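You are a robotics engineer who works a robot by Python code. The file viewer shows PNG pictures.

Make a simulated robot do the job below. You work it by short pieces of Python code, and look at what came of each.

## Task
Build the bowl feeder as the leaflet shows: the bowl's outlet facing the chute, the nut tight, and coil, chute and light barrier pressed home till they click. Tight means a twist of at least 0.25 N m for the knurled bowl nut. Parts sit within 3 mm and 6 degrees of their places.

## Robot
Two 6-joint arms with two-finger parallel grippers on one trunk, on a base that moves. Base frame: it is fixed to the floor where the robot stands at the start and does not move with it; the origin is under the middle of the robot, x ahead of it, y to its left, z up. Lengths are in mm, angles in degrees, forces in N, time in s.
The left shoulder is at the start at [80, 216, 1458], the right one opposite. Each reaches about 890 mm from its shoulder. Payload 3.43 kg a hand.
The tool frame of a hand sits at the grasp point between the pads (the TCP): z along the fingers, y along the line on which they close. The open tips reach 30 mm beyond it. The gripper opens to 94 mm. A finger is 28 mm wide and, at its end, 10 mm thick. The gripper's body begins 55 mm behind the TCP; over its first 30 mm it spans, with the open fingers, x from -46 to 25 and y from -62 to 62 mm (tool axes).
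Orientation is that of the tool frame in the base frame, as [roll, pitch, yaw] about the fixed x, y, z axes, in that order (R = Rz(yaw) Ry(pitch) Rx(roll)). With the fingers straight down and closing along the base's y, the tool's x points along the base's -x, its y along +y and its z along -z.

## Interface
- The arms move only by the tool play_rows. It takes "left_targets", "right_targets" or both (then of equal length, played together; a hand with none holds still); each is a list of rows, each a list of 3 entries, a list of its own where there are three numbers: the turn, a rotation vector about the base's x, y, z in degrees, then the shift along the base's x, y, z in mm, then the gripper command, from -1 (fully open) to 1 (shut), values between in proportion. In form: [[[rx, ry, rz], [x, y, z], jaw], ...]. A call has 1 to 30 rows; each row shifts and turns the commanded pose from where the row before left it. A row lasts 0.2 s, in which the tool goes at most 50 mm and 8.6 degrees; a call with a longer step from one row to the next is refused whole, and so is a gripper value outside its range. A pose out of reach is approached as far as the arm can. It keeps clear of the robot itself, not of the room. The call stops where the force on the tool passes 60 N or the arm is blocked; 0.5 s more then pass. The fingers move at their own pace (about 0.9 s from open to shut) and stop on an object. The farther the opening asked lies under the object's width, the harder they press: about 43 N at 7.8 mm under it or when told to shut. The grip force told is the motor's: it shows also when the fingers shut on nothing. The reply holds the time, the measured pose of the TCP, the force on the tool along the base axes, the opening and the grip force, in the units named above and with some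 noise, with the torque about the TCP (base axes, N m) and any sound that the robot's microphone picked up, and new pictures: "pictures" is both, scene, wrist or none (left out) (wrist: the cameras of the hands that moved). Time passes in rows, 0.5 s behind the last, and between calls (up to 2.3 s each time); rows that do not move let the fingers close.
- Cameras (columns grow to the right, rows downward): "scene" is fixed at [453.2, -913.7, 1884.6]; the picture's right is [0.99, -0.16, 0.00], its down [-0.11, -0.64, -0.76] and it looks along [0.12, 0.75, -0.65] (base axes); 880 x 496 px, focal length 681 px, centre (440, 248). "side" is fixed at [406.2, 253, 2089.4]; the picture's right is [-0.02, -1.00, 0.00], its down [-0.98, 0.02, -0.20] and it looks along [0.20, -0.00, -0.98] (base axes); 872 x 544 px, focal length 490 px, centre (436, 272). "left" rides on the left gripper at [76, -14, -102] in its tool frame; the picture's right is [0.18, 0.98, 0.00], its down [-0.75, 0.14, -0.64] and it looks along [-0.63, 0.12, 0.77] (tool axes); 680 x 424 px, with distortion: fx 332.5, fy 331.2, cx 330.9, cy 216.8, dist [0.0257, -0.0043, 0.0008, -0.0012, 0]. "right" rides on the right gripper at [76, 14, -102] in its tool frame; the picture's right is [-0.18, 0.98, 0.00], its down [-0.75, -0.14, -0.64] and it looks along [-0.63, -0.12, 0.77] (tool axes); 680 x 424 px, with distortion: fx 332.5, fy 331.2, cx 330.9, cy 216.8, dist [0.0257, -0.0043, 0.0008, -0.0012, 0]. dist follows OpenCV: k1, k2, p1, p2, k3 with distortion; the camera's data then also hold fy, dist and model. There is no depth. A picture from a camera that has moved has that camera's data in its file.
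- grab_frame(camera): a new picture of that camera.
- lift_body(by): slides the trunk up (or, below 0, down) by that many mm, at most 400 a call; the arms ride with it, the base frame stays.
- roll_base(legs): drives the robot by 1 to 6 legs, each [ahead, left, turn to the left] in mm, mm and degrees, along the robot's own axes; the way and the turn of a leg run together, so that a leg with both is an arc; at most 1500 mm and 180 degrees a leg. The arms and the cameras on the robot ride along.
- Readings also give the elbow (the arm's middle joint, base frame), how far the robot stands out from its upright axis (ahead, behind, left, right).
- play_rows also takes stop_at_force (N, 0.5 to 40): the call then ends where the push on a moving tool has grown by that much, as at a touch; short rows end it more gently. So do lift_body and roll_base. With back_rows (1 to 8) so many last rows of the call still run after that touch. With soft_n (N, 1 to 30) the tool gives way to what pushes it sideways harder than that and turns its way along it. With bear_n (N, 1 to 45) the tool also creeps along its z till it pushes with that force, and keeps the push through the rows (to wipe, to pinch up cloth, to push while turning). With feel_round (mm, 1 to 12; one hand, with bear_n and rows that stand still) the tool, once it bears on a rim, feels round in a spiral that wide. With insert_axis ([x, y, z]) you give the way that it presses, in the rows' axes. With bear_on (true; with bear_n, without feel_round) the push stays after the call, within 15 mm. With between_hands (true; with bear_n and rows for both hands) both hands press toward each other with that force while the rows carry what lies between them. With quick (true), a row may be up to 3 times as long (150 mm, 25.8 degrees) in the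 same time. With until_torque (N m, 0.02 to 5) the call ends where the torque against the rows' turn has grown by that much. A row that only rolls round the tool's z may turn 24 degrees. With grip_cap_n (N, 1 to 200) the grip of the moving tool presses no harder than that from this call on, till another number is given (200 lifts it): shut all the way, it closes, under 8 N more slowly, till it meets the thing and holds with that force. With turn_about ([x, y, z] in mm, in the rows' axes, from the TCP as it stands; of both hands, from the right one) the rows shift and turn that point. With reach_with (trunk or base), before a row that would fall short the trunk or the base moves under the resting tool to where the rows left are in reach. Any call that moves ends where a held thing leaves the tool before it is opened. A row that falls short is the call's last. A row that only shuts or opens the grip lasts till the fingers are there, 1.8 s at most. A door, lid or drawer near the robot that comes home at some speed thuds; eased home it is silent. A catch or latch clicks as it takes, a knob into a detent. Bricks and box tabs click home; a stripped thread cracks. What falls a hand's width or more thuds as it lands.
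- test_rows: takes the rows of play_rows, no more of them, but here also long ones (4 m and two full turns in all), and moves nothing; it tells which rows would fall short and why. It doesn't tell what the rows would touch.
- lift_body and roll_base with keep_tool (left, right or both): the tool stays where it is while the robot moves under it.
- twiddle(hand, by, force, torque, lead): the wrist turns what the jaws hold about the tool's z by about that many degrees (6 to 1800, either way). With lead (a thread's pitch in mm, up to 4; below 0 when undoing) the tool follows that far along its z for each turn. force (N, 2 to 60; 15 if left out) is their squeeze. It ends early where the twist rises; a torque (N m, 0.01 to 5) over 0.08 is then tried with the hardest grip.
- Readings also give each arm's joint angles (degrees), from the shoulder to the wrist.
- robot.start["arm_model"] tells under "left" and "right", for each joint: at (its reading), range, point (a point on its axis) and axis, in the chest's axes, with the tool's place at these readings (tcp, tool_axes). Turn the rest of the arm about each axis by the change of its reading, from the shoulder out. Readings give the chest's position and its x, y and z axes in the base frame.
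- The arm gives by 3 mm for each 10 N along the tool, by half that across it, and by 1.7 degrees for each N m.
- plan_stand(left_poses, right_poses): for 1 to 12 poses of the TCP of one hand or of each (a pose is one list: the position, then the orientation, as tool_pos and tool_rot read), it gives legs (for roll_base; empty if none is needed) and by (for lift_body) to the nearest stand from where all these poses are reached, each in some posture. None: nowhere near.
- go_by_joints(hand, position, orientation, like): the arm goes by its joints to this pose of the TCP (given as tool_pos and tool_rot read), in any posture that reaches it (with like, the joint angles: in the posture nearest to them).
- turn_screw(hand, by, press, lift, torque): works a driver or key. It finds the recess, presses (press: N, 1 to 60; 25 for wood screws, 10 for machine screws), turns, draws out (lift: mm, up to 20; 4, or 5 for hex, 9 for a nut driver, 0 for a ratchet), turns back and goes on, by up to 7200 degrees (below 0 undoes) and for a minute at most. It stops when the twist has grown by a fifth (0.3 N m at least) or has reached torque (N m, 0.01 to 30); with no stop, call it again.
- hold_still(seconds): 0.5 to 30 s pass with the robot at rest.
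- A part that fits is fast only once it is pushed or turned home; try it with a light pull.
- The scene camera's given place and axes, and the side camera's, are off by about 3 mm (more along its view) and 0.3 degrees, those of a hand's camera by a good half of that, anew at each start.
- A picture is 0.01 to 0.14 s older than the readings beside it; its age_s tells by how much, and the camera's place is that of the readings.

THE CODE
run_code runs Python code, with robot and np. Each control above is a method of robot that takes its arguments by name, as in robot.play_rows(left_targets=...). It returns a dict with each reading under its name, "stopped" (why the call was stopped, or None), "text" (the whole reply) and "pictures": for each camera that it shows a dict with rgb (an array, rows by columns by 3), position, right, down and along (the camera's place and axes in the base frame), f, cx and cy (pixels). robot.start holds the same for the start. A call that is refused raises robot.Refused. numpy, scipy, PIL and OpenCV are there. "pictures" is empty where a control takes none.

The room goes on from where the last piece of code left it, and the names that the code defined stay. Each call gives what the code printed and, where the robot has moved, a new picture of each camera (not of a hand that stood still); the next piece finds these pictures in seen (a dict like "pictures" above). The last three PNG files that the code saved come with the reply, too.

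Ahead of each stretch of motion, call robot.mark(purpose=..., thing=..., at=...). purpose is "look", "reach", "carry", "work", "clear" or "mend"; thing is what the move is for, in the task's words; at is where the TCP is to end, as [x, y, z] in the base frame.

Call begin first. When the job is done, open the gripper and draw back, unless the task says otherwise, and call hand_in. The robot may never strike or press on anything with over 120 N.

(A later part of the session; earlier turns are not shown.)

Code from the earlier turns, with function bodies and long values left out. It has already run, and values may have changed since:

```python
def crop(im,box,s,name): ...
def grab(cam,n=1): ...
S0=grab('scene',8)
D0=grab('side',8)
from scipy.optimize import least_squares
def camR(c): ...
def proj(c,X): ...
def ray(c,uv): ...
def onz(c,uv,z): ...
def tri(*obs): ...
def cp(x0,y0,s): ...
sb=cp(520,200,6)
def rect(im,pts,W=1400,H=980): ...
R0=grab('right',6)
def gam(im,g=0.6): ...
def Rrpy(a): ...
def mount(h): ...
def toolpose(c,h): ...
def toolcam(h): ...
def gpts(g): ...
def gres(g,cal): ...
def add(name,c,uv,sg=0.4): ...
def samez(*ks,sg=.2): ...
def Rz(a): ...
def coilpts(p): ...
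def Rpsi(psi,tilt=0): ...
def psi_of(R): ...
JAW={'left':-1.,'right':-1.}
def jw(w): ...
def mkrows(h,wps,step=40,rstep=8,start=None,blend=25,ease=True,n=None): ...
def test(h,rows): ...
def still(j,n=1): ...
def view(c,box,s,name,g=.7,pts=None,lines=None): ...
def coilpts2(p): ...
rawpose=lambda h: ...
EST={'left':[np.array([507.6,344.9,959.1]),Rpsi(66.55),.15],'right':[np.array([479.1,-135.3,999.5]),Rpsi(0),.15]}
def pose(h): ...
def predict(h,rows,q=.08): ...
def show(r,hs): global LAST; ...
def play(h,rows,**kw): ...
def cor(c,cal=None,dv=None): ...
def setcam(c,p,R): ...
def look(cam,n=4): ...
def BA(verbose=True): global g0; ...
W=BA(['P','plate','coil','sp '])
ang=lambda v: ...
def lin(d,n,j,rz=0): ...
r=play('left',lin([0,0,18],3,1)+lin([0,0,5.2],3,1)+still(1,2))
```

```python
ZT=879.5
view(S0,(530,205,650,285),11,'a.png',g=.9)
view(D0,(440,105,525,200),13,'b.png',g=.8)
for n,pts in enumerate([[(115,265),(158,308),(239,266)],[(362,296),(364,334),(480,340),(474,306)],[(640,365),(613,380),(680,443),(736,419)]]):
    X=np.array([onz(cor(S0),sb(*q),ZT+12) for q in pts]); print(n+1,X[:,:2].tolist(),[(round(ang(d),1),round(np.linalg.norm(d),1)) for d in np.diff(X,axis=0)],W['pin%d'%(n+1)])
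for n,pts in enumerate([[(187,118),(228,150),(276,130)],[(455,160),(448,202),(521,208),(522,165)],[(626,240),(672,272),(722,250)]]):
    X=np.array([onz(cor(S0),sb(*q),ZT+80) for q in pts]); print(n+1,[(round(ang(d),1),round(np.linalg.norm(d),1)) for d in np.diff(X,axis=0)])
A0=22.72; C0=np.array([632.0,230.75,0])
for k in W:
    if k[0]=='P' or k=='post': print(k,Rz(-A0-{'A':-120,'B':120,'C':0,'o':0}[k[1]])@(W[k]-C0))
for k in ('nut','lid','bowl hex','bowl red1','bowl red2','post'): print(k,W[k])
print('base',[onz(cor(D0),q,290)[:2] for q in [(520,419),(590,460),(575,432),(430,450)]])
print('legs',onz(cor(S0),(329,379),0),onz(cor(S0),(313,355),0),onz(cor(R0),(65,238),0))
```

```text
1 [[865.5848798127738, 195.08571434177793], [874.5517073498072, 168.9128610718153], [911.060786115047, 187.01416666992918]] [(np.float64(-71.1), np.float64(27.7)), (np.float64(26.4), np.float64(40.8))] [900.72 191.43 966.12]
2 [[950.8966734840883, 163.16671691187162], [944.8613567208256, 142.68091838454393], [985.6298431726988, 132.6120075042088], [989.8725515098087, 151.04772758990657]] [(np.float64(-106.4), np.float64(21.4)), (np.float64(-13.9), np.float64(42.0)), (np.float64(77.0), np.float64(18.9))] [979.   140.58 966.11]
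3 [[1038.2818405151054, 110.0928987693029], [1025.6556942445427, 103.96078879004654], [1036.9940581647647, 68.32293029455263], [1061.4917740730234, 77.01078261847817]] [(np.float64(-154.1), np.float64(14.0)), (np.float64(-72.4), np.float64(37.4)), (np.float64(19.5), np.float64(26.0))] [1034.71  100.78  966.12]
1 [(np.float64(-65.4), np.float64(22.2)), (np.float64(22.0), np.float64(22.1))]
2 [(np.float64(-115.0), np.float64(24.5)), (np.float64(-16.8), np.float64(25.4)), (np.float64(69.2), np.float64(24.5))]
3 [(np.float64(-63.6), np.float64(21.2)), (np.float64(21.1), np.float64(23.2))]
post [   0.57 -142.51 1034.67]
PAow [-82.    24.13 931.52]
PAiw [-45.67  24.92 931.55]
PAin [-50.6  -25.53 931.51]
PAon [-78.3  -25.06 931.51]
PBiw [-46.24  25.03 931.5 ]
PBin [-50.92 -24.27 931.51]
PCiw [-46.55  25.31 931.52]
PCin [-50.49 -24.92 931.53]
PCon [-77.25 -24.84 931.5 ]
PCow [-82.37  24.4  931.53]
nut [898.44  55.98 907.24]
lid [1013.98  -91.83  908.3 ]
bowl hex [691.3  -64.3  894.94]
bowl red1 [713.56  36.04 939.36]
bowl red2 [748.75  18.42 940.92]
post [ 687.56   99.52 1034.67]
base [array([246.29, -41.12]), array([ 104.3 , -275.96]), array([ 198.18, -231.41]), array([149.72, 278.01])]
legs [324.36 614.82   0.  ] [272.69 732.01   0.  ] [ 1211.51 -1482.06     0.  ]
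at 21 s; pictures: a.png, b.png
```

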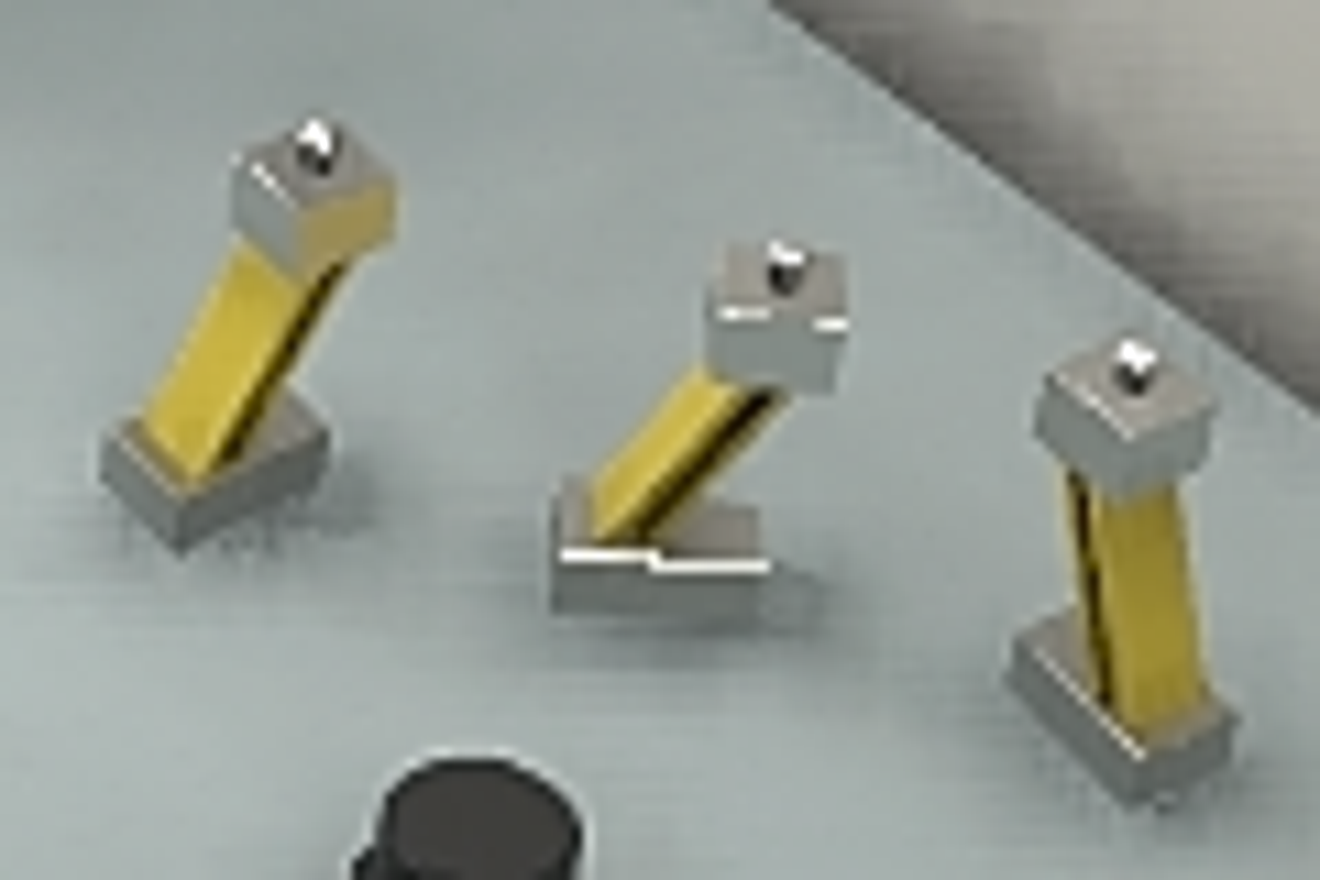

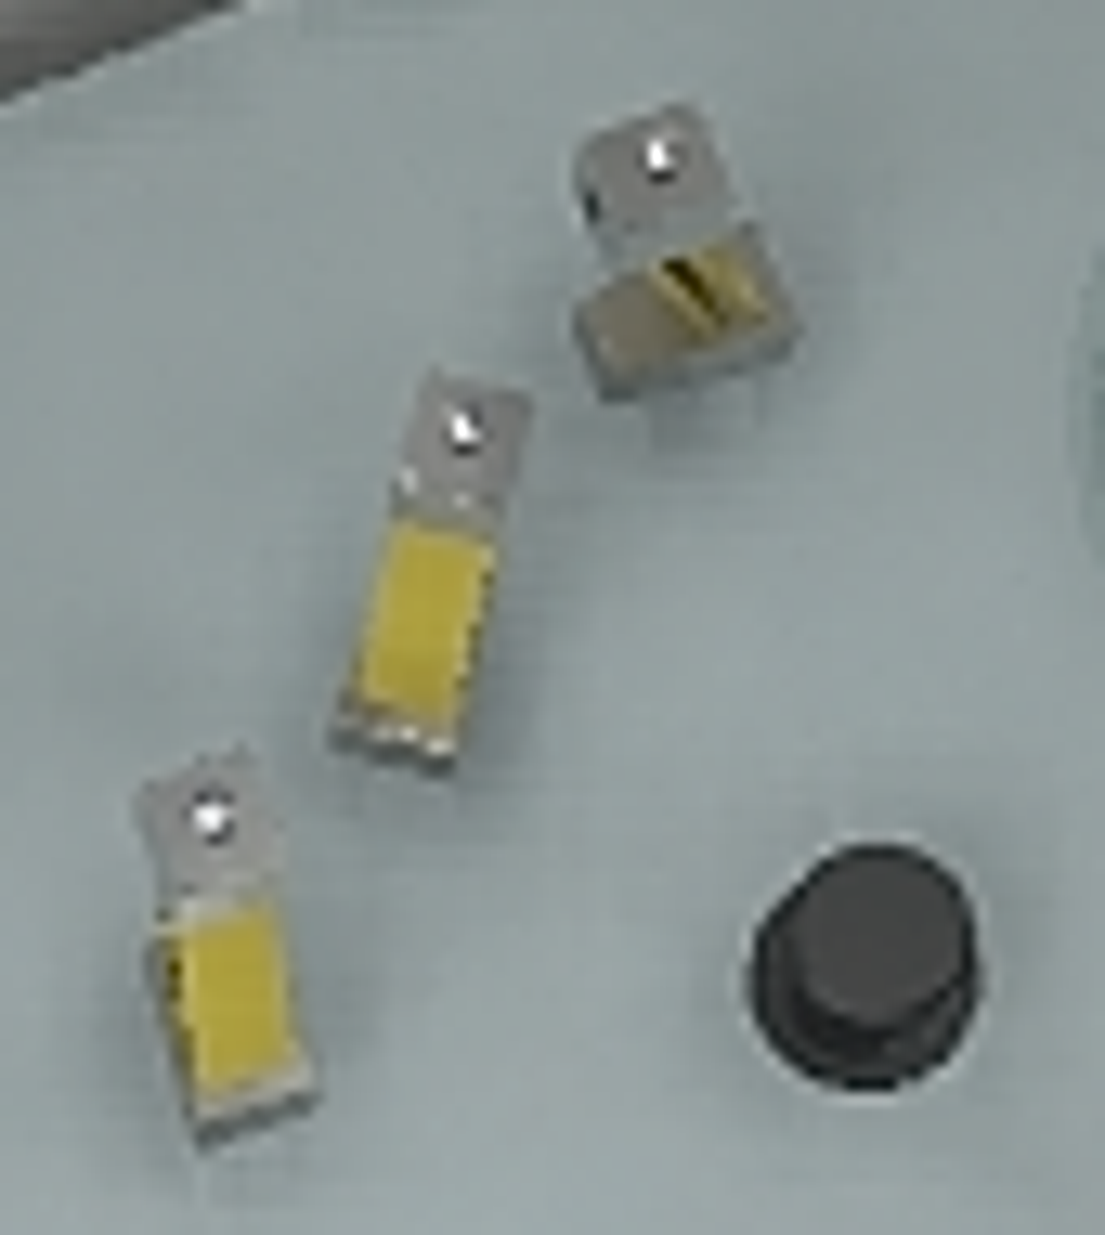

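```python
def body(r):
    for h in EST: EST[h][2]=100
    show(r,['left','right']); print(r['robot x, y, heading'],r['trunk travel left (down, up)'],r['left_elbow'],r['right_elbow']); return r
def play2(rl,rr,**kw):
    r=robot.play_rows(left_targets=rl,right_targets=rr,**kw)
    for h,x in (('left',rl),('right',rr)):
        JAW[h]=x[-1][2]; predict(h,x)
        if r['stopped']: EST[h][2]=100
    show(r,['left','right']); return r
robot.mark(purpose='clear',thing='coil',at=[440,330,1040])
play('left',lin([0,0,-3],1,jw(64))+still(jw(64)))
body(robot.lift_body(by=50))
rl=mkrows('left',[([440,330,1040],37.1,jw(64))],n=11)
rr=mkrows('right',[([622,-168,1082],-19-35,jw(50))],n=11)
t=robot.test_rows(left_targets=rl,right_targets=rr); print(t['text'])
if 'every row' in t['text'] and pose('left')[0][2]>1030: play2(rl,rr)
```

```text
left est [630.23 231.67 986.51] psi 112.55 zax [-0.02  0.3 ] | pred [631.89 232.42 982.55] cam [630.45 231.24 987.34] read [630.  232.1 985.7] 
   F [-0.3, 0.6, -1.1] T [0.02, 0.01, 0.02] w 63.7 g 0.1 q [1.6, 33.6, 0.0, 65.8, -0.3, -99.4, 111.0]
t 22.7 stopped None chest [-0.1, 0.1, 1458.3] ["left joints allow a turn about the tool's z of: [280.0, -60.0]"]
left est [ 631.03  232.42 1035.58] psi 112.61 zax [-0.04  0.27] | pred [630.23 231.67 986.51] cam [ 631.76  231.45 1036.1 ] read [ 630.3  233.4 1035.2] 
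   F [-1.0, 0.4, 0.7] T [0.0, 0.02, 0.02] w 63.7 g 0.2 q [1.6, 33.5, 0.0, 65.8, -0.3, -99.3, 110.9]
right est [ 480.24 -136.27 1049.11] psi 0.06 zax [-0.11 -0.03] | pred [ 479.1 -135.3  999.5] cam [ 480.09 -136.54 1049.06] read [ 480.4 -136.  1049.3] 
   F [0.5, -0.1, -0.3] T [-0.02, 0.03, -0.01] w 94.3 g 0.1 q [-11.3, 10.5, 0.0, 103.6, 0.0, -114.1, 11.3]
t 23.9 stopped None chest [0.2, -0.7, 1508.7] []
[1.6, -3.1, 0.1] [-840.0, 0.0] [311.3, 223.5, 1226.0] [178.2, -194.9, 1157.3]
every row is in reach
left est [ 438.31  327.58 1040.09] psi 37.48 zax [-0.17 -0.38] | pred [ 440.  330. 1040.] cam [ 438.31  327.54 1041.28] read [ 438.3  327.6 1038.9] 
   F [-0.3, 0.9, 0.2] T [0.03, -0.04, -0.01] w 63.7 g 0.0 q [17.6, 5.5, 0.0, 108.3, 0.4, -114.1, 20.0]
right est [ 622.2  -167.88 1082.35] psi -54.11 zax [ 0.22 -0.07] | pred [ 622. -168. 1082.] cam [ 622.47 -166.59 1082.77] read [ 622.2 -169.  1082.4] 
   F [0.1, -0.4, 0.2] T [0.02, 0.03, 0.0] w 49.0 g 0.1 q [-5.2, 33.2, 0.0, 74.7, -0.2, -107.6, 59.3]
t 26.8 stopped None chest [-0.1, -0.7, 1508.7] ["left joints allow a turn about the tool's z of: [190.0, -150.0]", "right joints allow a turn about the tool's z of: [110.0, -230.0]"]
at 27 s; pictures: scene, right, left, side
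```

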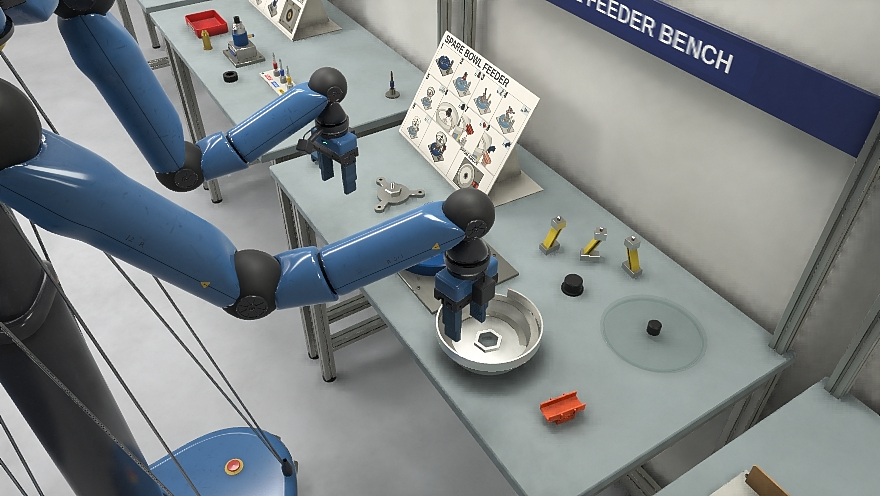

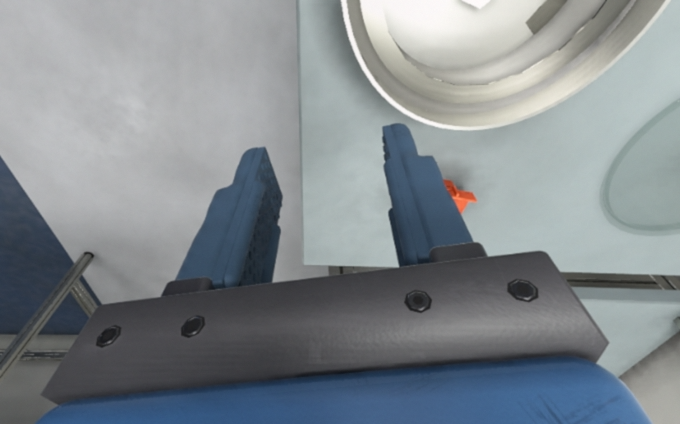

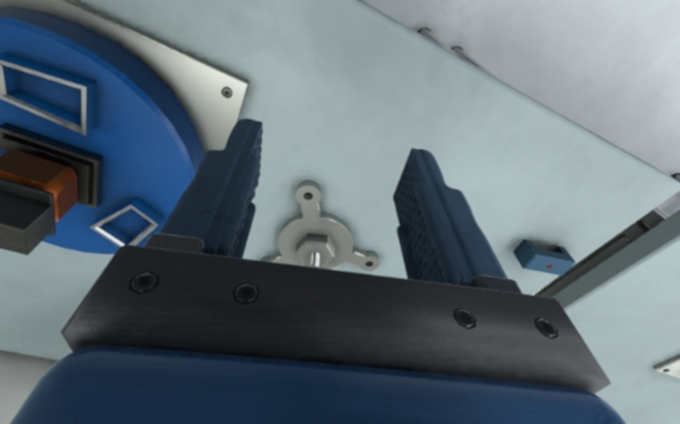

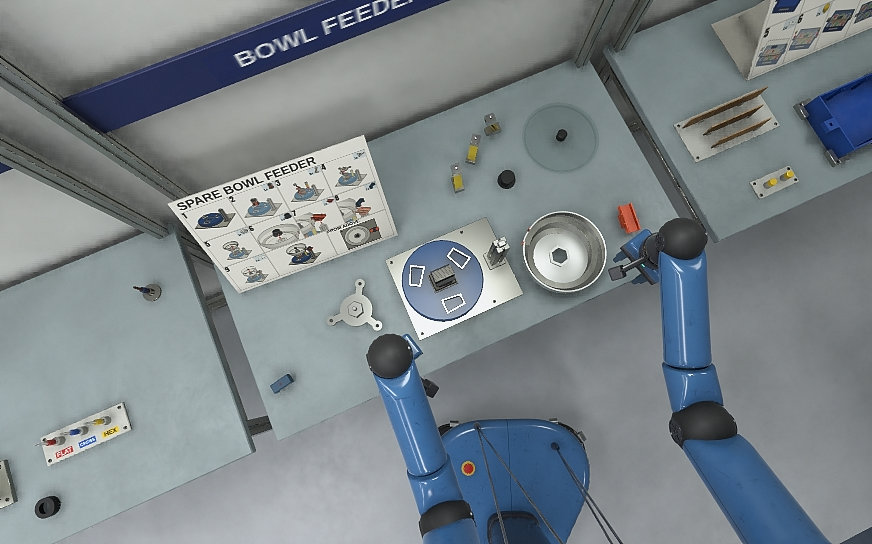

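```python
L6=look('left'); R1=look('right'); D2=look('side'); S2=look('scene')
robot.mark(purpose='reach',thing='leaf spring',at=[979,141,968])
body(robot.roll_base(legs=[[334,-195,35]]))
L7=look('left'); R2=look('right')
view(L6,(0,0,680,424),2,'a.png')
```

```text
left est [ 534.73  436.59 1040.4 ] psi 72.50 zax [ 0.09 -0.6 ] | pred [ 438.31  327.58 1040.09] cam [ 535.45  435.91 1040.11] read [ 534.3  437.6 1040.7] 
   F [0.2, 0.3, 0.3] T [0.04, -0.02, -0.01] w 63.7 g 0.0 q [17.6, 5.5, 0.0, 108.4, 0.4, -114.2, 20.0]
right est [ 968.7   137.08 1083.  ] psi -19.11 zax [ 0.36 -0.01] | pred [ 622.2  -167.88 1082.35] cam [ 969.14  137.47 1083.2 ] read [ 969.3  137.6 1082.8] 
   F [-0.4, 0.4, 0.9] T [-0.03, -0.02, -0.03] w 49.0 g 0.0 q [-5.2, 33.2, 0.0, 74.7, -0.2, -107.6, 59.3]
t 30.7 stopped None chest [365.0, -83.4, 1508.1] []
[367.0, -84.1, 35.2] [-840.0, 0.0] [349.3, 195.5, 1149.3] [730.7, -65.2, 1225.1]
at 31 s; pictures: scene, right, left, side, a.png
```

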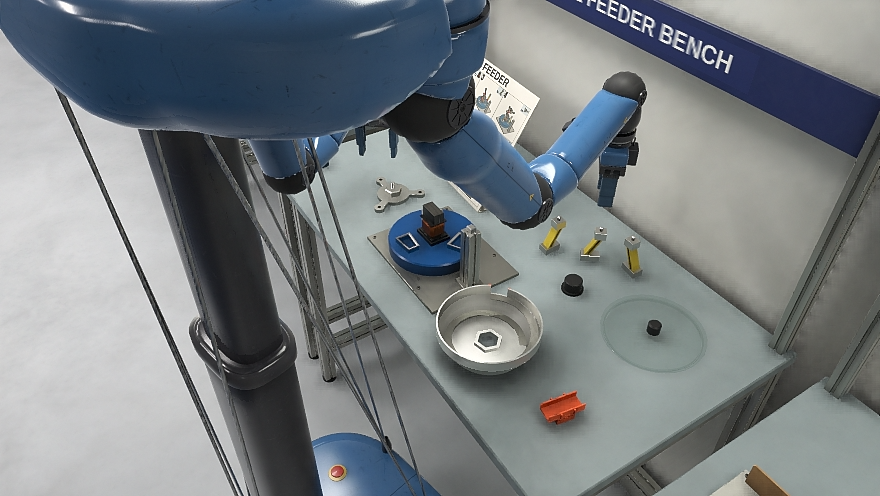

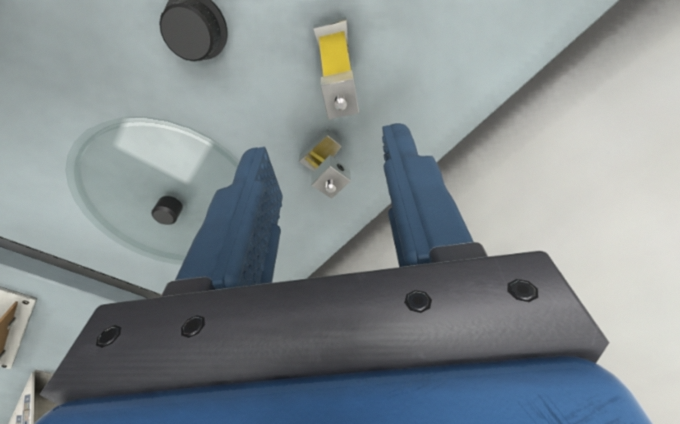

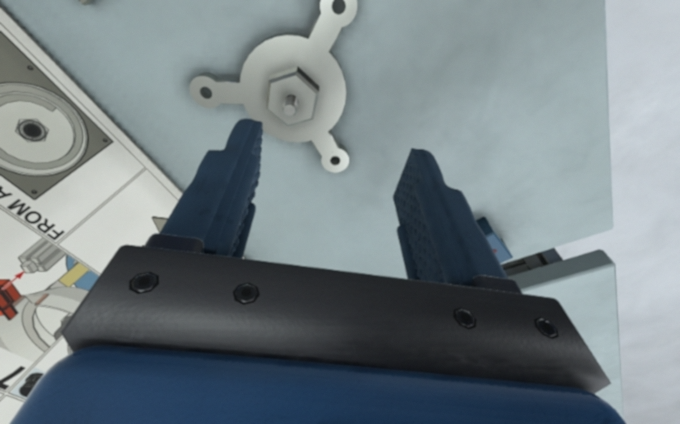

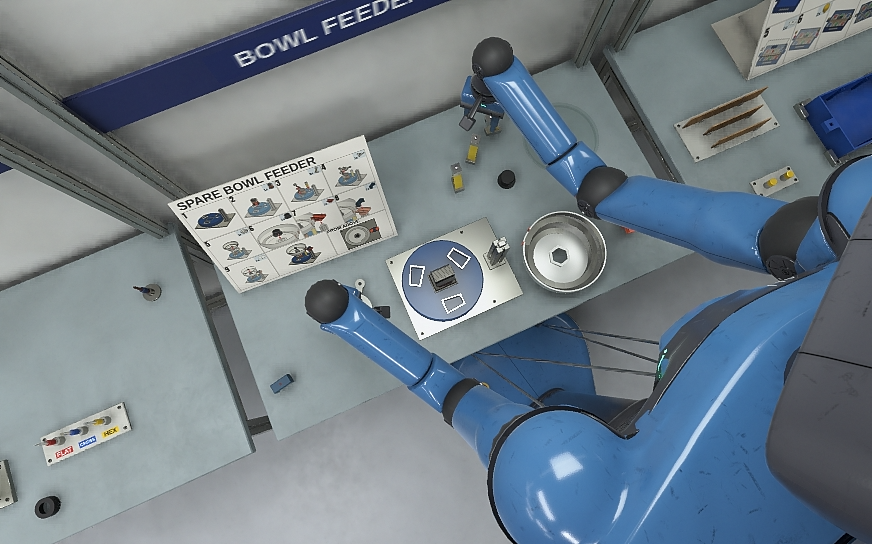

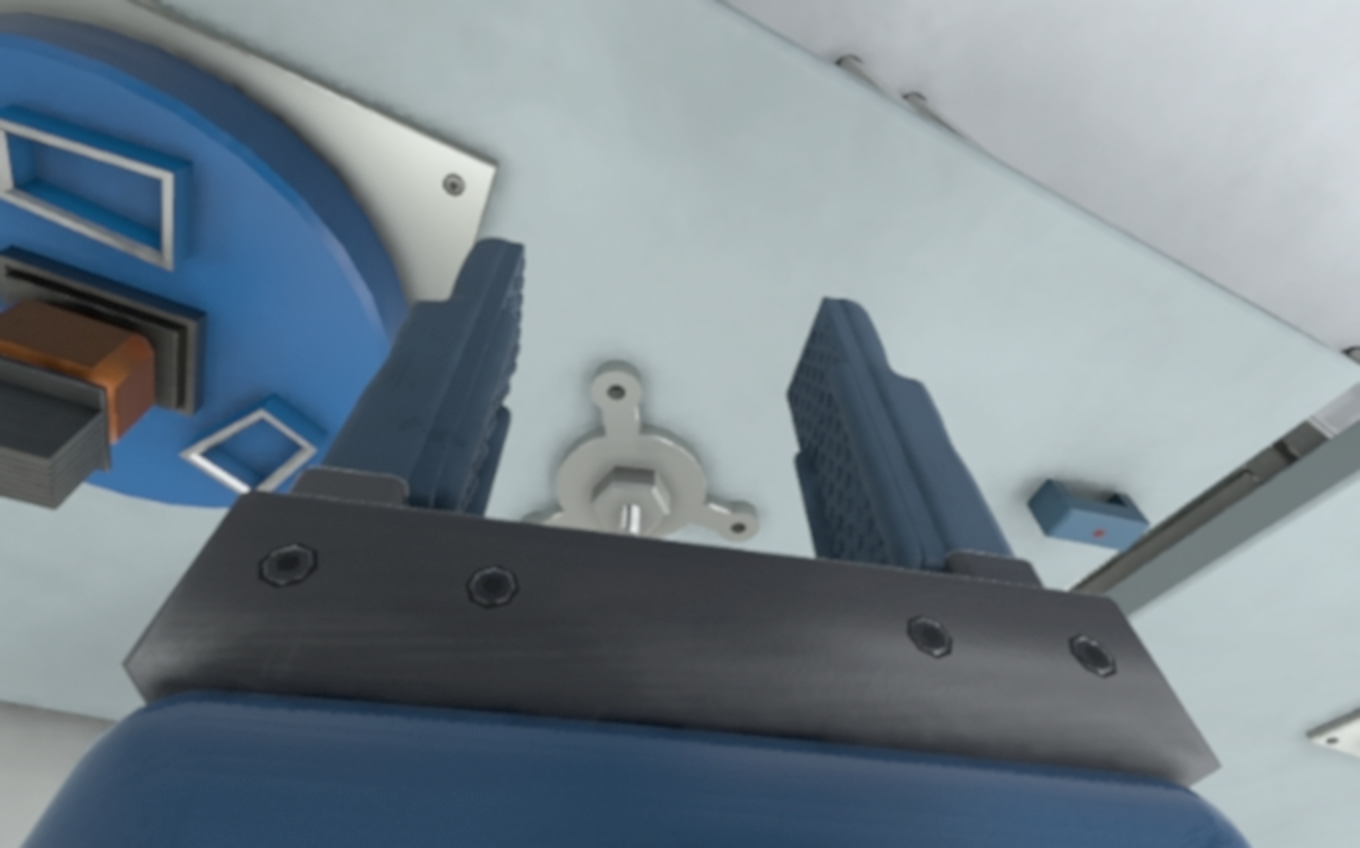

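```python
view(R2,(270,10,390,210),7,'a.png',g=1)
view(L7,(175,0,375,190),7,'b.png',g=1)
view(R2,(50,0,270,270),5,'c.png',g=.8)
```

```text
at 31 s; pictures: a.png, b.png, c.png
```

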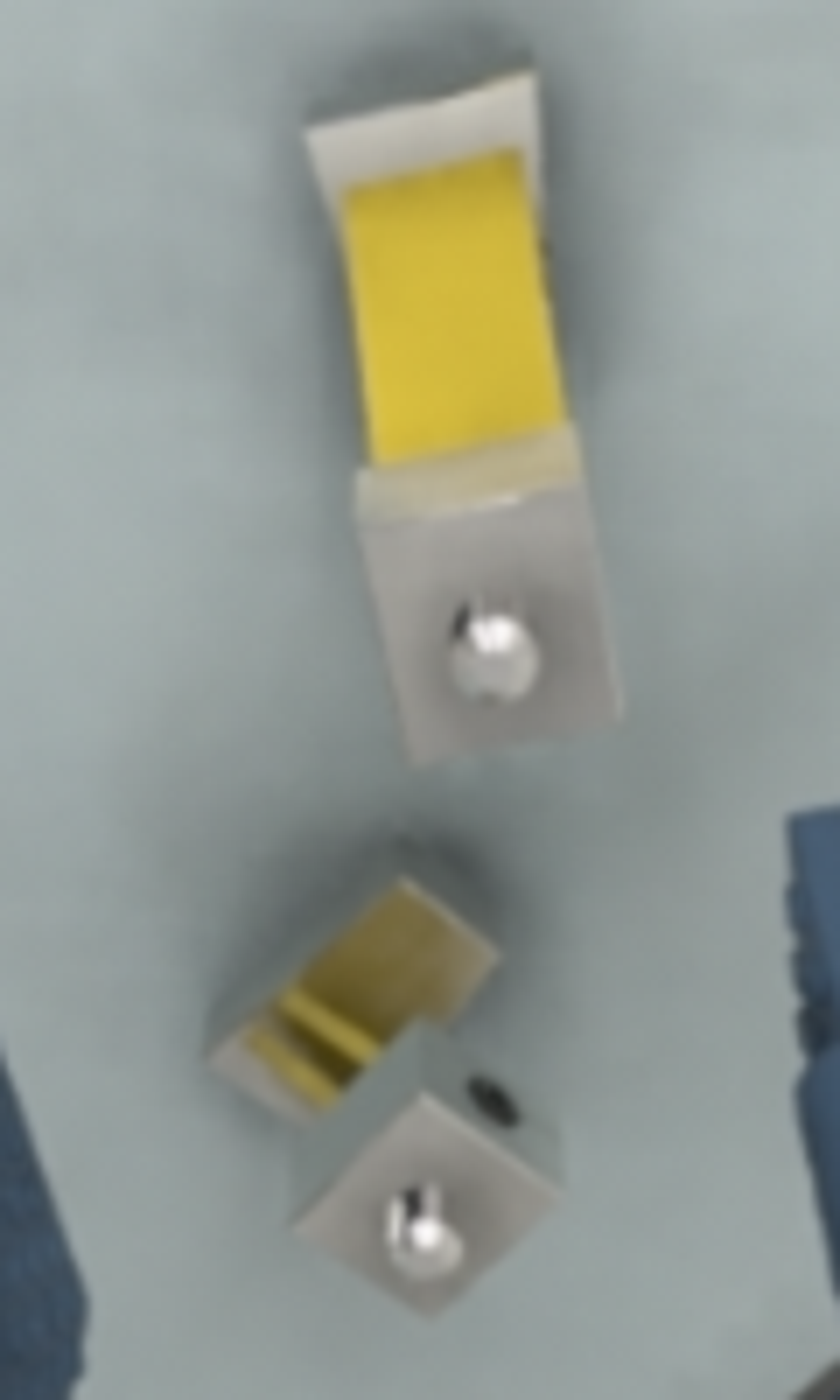

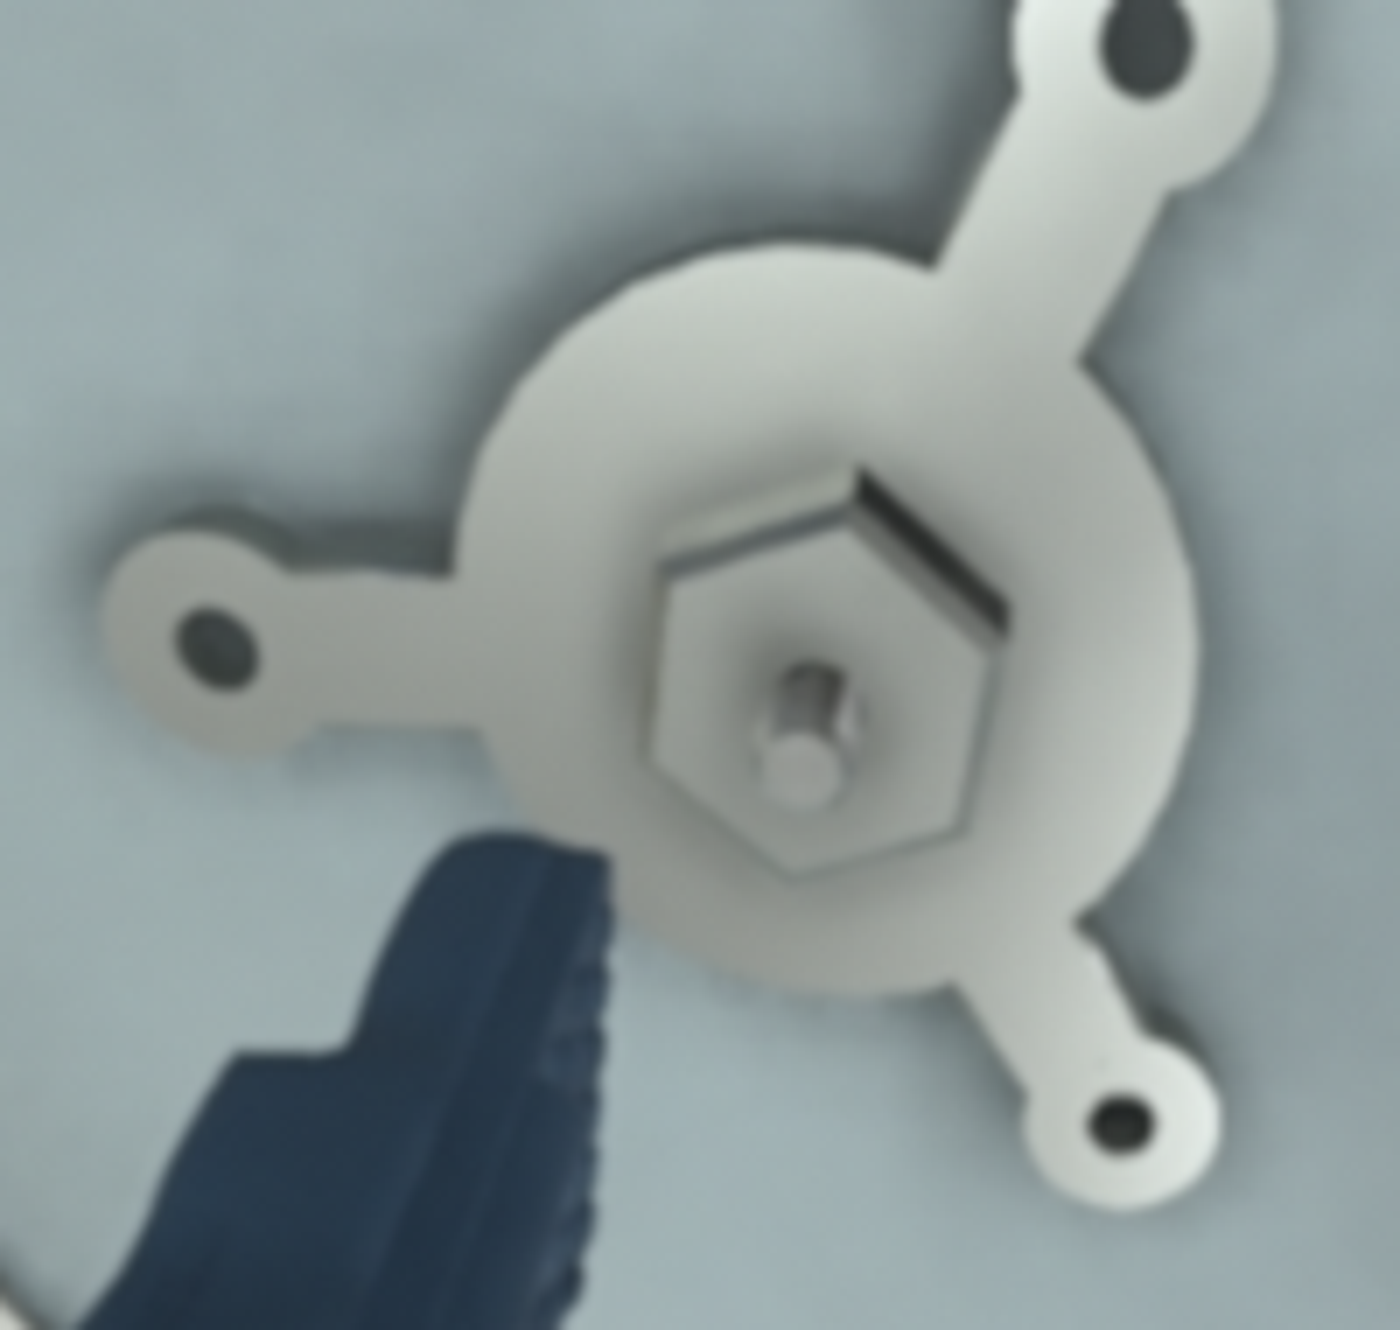

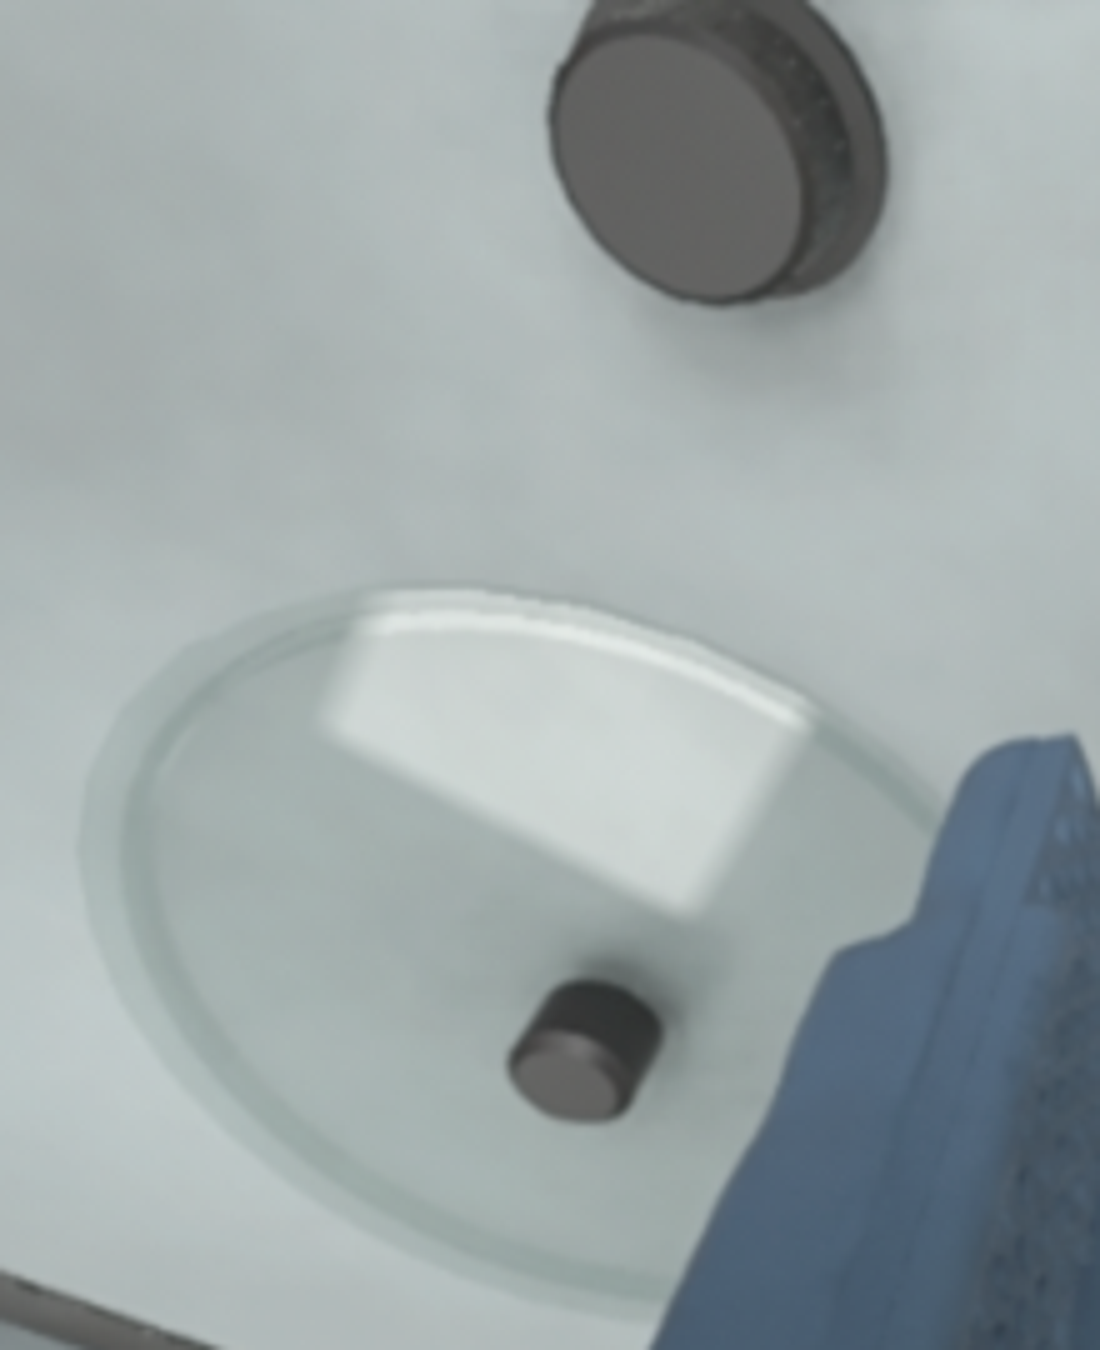

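```python
a=cp(270,10,7); b=cp(175,0,7); c=cp(50,0,5); h2=cp(0,0,2)
add('sp hole1',L7,b(218,650)); add('sp hole2',L7,b(1122,1125)); add('sp hole3',L7,b(1147,44))
add('sp hole3',L6,h2(617,392),.5); add('sp hole2',L6,h2(738,527),.5); add('plate screw nl',L6,h2(454,186),.5); add('PCow',L6,h2(173,174),.6); add('PCiw',L6,h2(173,270),.6); add('PAiw',L6,h2(180,454),.6); add('PAin',L6,h2(261,408),.6); add('PAon',L6,h2(317,449),.6)
add('sp stud',L7,b(802,773),.5)
add('nut',R2,c(678,163),.8); add('lid',R2,c(568,1085),.6)
add('pin2',R2,a(494,655),1.); add('pin3',R2,a(426,1245),1.)
W=BA(['sp ','pin','nut','lid','screw'])
def sprpts(p,d):
    x,y,yaw,z0=p[:4]; hl,hw,ht,hb,off,fl,fw,fn,fh=d
    L=[[-hl,-hw,ht],[-hl,hw,ht],[hl,hw,ht],[hl,-hw,ht],[-hl,-hw,hb],[-hl,hw,hb],[hl,hw,hb],[hl,-hw,hb],
       [-off-fl,-fw,fh],[-off-fl,fw,fh],[-off+fl,fn,fh],[-off+fl,-fn,fh],[-off-fl,-fw,0],[-off-fl,fw,0],[-off+fl,fn,0],[-off+fl,-fn,0]]
    return np.array(L)@Rz(yaw).T+[x,y,z0]
e=cp(530,205,11); d_=cp(440,105,13)
SO=[(1,R2,{0:a(356,521),1:a(585,480),2:a(624,722),3:a(411,768),4:a(357,472),5:a(573,423),8:a(304,130),9:a(537,72)}),
    (2,R2,{0:a(430,1320),1:a(293,1232),2:a(424,1093),3:a(563,1193),6:a(422,1017),9:a(206,1060),10:a(404,876),11:a(500,955)}),
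    (0,S0,{1:e(232,156),0:e(303,212),3:e(398,178),9:e(100,445),8:e(180,510),11:e(330,437),12:e(180,557),4:e(300,280)}),
    (1,S0,{0:e(710,313),3:e(848,325),8:e(556,553),11:e(770,568),12:e(552,612),7:e(835,392)}),
    (2,S0,{2:e(1040,380),1:e(1135,443),0:e(1217,402),10:e(1010,640),9:e(1143,760),8:e(1240,718),13:e(1135,808)}),
    (0,D0,{2:d_(132,790),3:d_(245,748),13:d_(200,1152),12:d_(325,1103)}),
    (1,D0,{2:d_(428,368),3:d_(535,395),13:d_(325,742),12:d_(452,780)}),
    (2,D0,{0:d_(690,98),14:d_(605,408)})]
def f(x):
    return np.concatenate([((proj(cor(cam),sprpts([*x[3*i:3*i+3],ZT],x[9:])[list(o)])-np.array(list(o.values())))).ravel() for i,cam,o in SO])
s=least_squares(f,[900,191,20,979,140,-19,1035,101,112,11,11,78,62,12,20,13,9,12]); print(s.x,np.abs(s.fun).max(),s.fun.std())
SP=s.x[:9].reshape(3,3); SD_=s.x[9:]
```

```text
scene [-0.24 -0.21  5.78  0.19 -0.22  0.05] [2.28 2.35 2.37 0.09 0.09 0.11]
side [-0.33 -0.1   3.8  -0.06 -0.06  0.09] [2.41 2.36 1.79 0.11 0.11 0.07]
left [-1.09 -0.92 -0.45 -0.01 -0.    0.03] [0.21 0.64 0.87 0.1  0.07 0.05]
right [ 0.99 -1.94  1.31  0.02 -0.04  0.01] [0.22 0.65 0.87 0.11 0.08 0.05]
g [ 24.22 -63.99  39.08  21.45  13.78  28.71  47.54] dv [[-0.0, 0.1, 0.0], [0.3, -0.1, 0.0], [-0.2, 0.1, 0.1], [-0.1, 0.2, 0.1], [0.1, 0.1, 0.2], [-0.0, -0.4, -0.3], [0.1, -0.1, -0.1], [-0.1, 0.1, -0.1]]
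sp hole1 [630.96 435.49 889.65] [0.54 0.53 1.23] sc0.3 si0.3 le0.2 le0.2
sp hole2 [540.98 504.17 889.61] [0.46 0.63 1.24] sc0.2 si0.2 le0.1 le0.1 le0.2
sp hole3 [526.09 392.   889.66] [0.4  0.43 1.23] sc0.1 si0.2 le0.9 le0.1 le0.1
sp stud [566.27 444.93 918.18] [0.6  0.95 2.31] sc0.4 si0.3 le0.1
plate screw far [758.89 179.2  888.61] [0.59 0.69 1.15] sc0.1 si0.1
plate screw near [580.05 104.15 888.63] [0.46 0.48 1.14] sc0.1 si0.2 le0.2 ri0.3
pin1 [900.14 191.64 966.72] [1.08 1.12 1.54] sc0.2 si0.2
pin2 [978.38 140.67 966.72] [0.82 0.69 1.55] sc0.3 si0.4 ri0.2
pin3 [1034.16  101.31  966.72] [0.99 0.81 1.55] sc0.2 si0.3 ri0.1
nut [898.01  56.84 907.29] [0.62 0.67 1.38] sc0.3 si0.2 ri1.0
lid [1013.54  -91.43  909.5 ] [0.79 0.88 1.45] sc0.3 si0.2 ri0.6
plate screw nl [504.99 282.79 888.62] [0.47 0.41 1.15] le0.3 si0.0 le0.1
plate screw fl [683.89 357.36 888.66] [0.46 0.54 1.14] si0.1 le0.1 le0.4
[ 901.1   191.01   21.54  978.9   140.51  -17.86 1035.08  101.06  111.23   12.15   10.73   79.35   63.34   13.82   19.76   12.72    8.87   14.94] 0.9372765476008453 0.38313520035215937
at 31 s; pictures: none, as the robot has not moved
```

```python
robot.mark(purpose='reach',thing='leaf spring',at=[979,140.5,968])
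rows=mkrows('right',[([978.8,140.5,1015],-17.9,jw(44)),([978.8,140.5,968],None,None)],step=25,blend=15)
test('right',rows); play('right',rows)
R3=look('right'); view(R3,(230,30,450,250),5,'a.png',g=1,pts=sprpts([*SP[1],ZT],SD_))
```

```text
6 rows: every row is in reach
right est [979.36 140.75 967.44] psi -17.84 zax [-0.06 -0.03] | pred [978.8 140.5 968. ] cam [978.85 141.22 967.16] read [980.6 140.6 967. ] 
   F [-1.3, 0.6, 0.3] T [0.0, -0.01, -0.01] w 42.7 g 0.1 q [-4.8, 35.2, 0.0, 50.6, 0.0, -85.8, 57.7]
t 32.4 stopped None chest [367.2, -83.2, 1508.2] ["right joints allow a turn about the tool's z of: [110.0, -230.0]"]
at 32 s; pictures: scene, right, side, a.png
```

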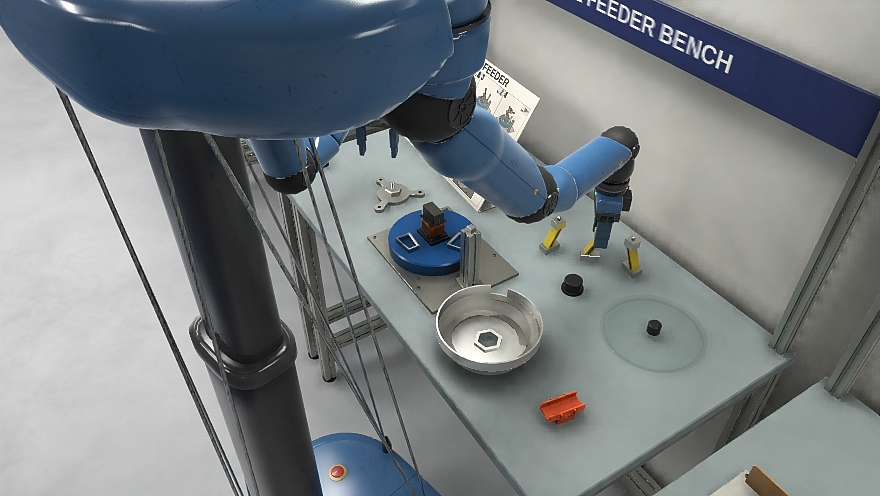

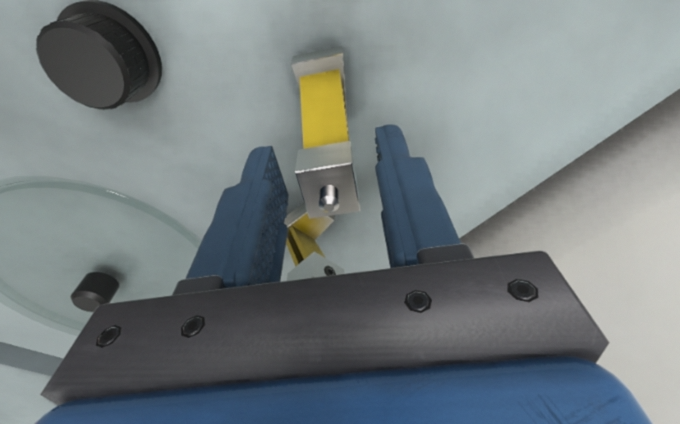

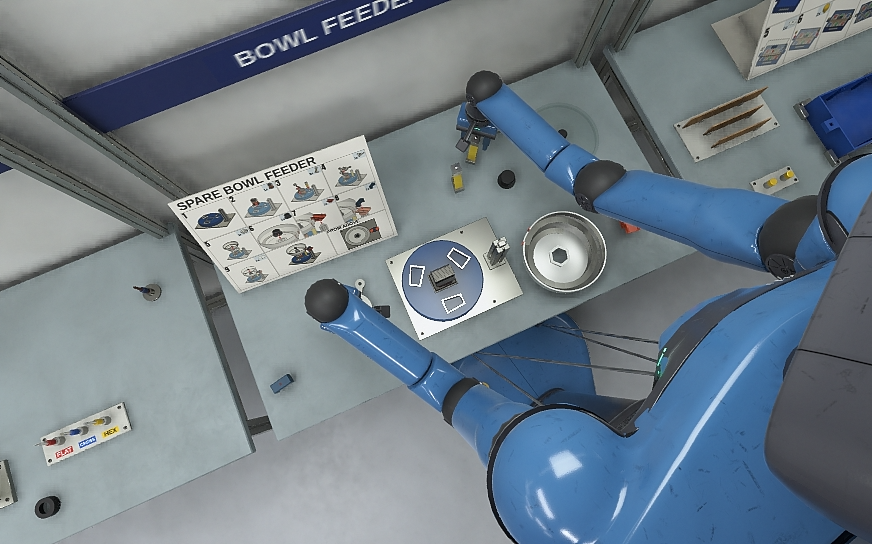

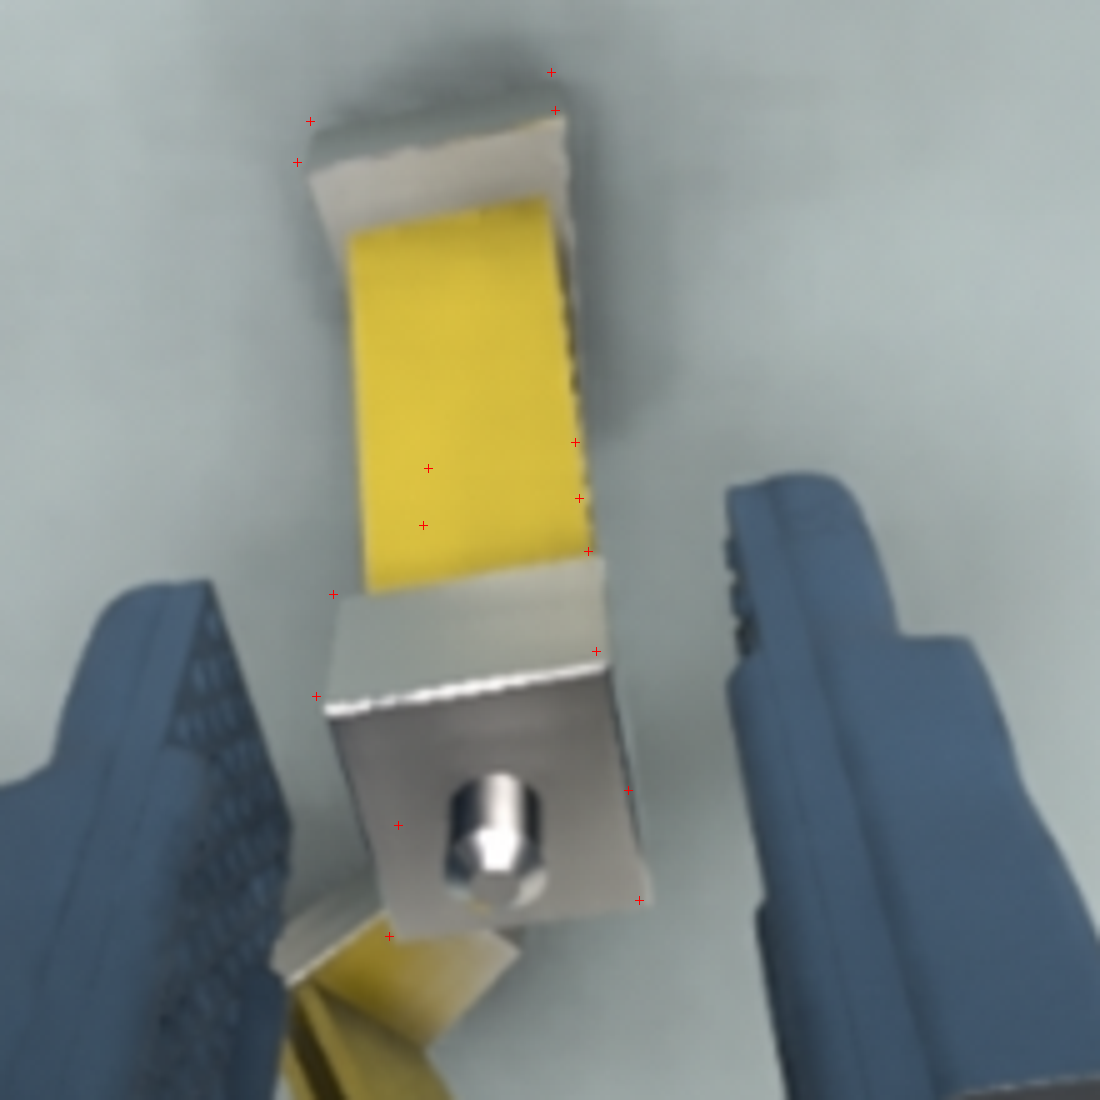

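```python
def FF(u,v,z): return C0+Rz(A0)@np.array([u,v,z],float)
POCK={'C':0,'A':-120,'B':120}
def pock(k,L): return np.array(L,float)@Rz(A0+POCK[k]).T+C0
PO=[[-82,24.8,931.6],[-46.2,24.8,931.6],[-50.7,-24.8,931.6],[-77.5,-24.8,931.6]]
play('right',still(1))
zg=pose('right')[0][2]
rows=mkrows('right',[([977,139,1025],None,None),([885,112,1037],-32,None),(FF(40,-85,1037),-58,None),(FF(-60,-80,1035),-67.3,None),(FF(-64,-13.6,1033),-67.3,None)],step=36,blend=22)
t=test('right',rows)
if 'every row' in t['text'] and 18<LAST['right_width']<24:
    robot.mark(purpose='carry',thing='leaf spring',at=FF(-64,-13.6,1008).tolist())
    play('right',rows)
R4=look('right'); view(R4,(230,0,450,240),5,'a.png',g=1,pts=pock('C',PO))
view(R4,(0,0,680,424),2,'b.png')
```

```text
right est [979.4  140.97 967.38] psi -17.82 zax [-0.11 -0.07] | pred [979.36 140.75 967.44] cam [978.77 141.24 967.54] read [980.1 141.1 967.1] 
   F [0.1, 0.5, -0.7] T [0.0, -0.03, 0.02] w 21.3 g 42.5 q [-4.9, 35.1, 0.0, 50.7, 0.0, -85.9, 57.8]
t 34.2 stopped None chest [367.5, -83.1, 1508.2] ["right joints allow a turn about the tool's z of: [110.0, -230.0]"]
16 rows: every row is in reach
right est [ 580.38  194.02 1032.34] psi -67.08 zax [ 0.22 -0.15] | pred [ 578.22  193.49 1033.  ] cam [ 580.27  194.75 1031.49] read [ 580.5  193.3 1033.2] 
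   F [-0.5, -0.3, -1.7] T [-0.05, 0.02, 0.0] w 21.3 g 43.6 q [-51.5, 10.0, 0.0, 101.2, -0.2, -111.3, 153.7]
t 38.4 stopped None chest [366.5, -82.7, 1508.6] ["right joints allow a turn about the tool's z of: [10.0, -320.0]"]
at 38 s; pictures: scene, right, side, a.png, b.png
```

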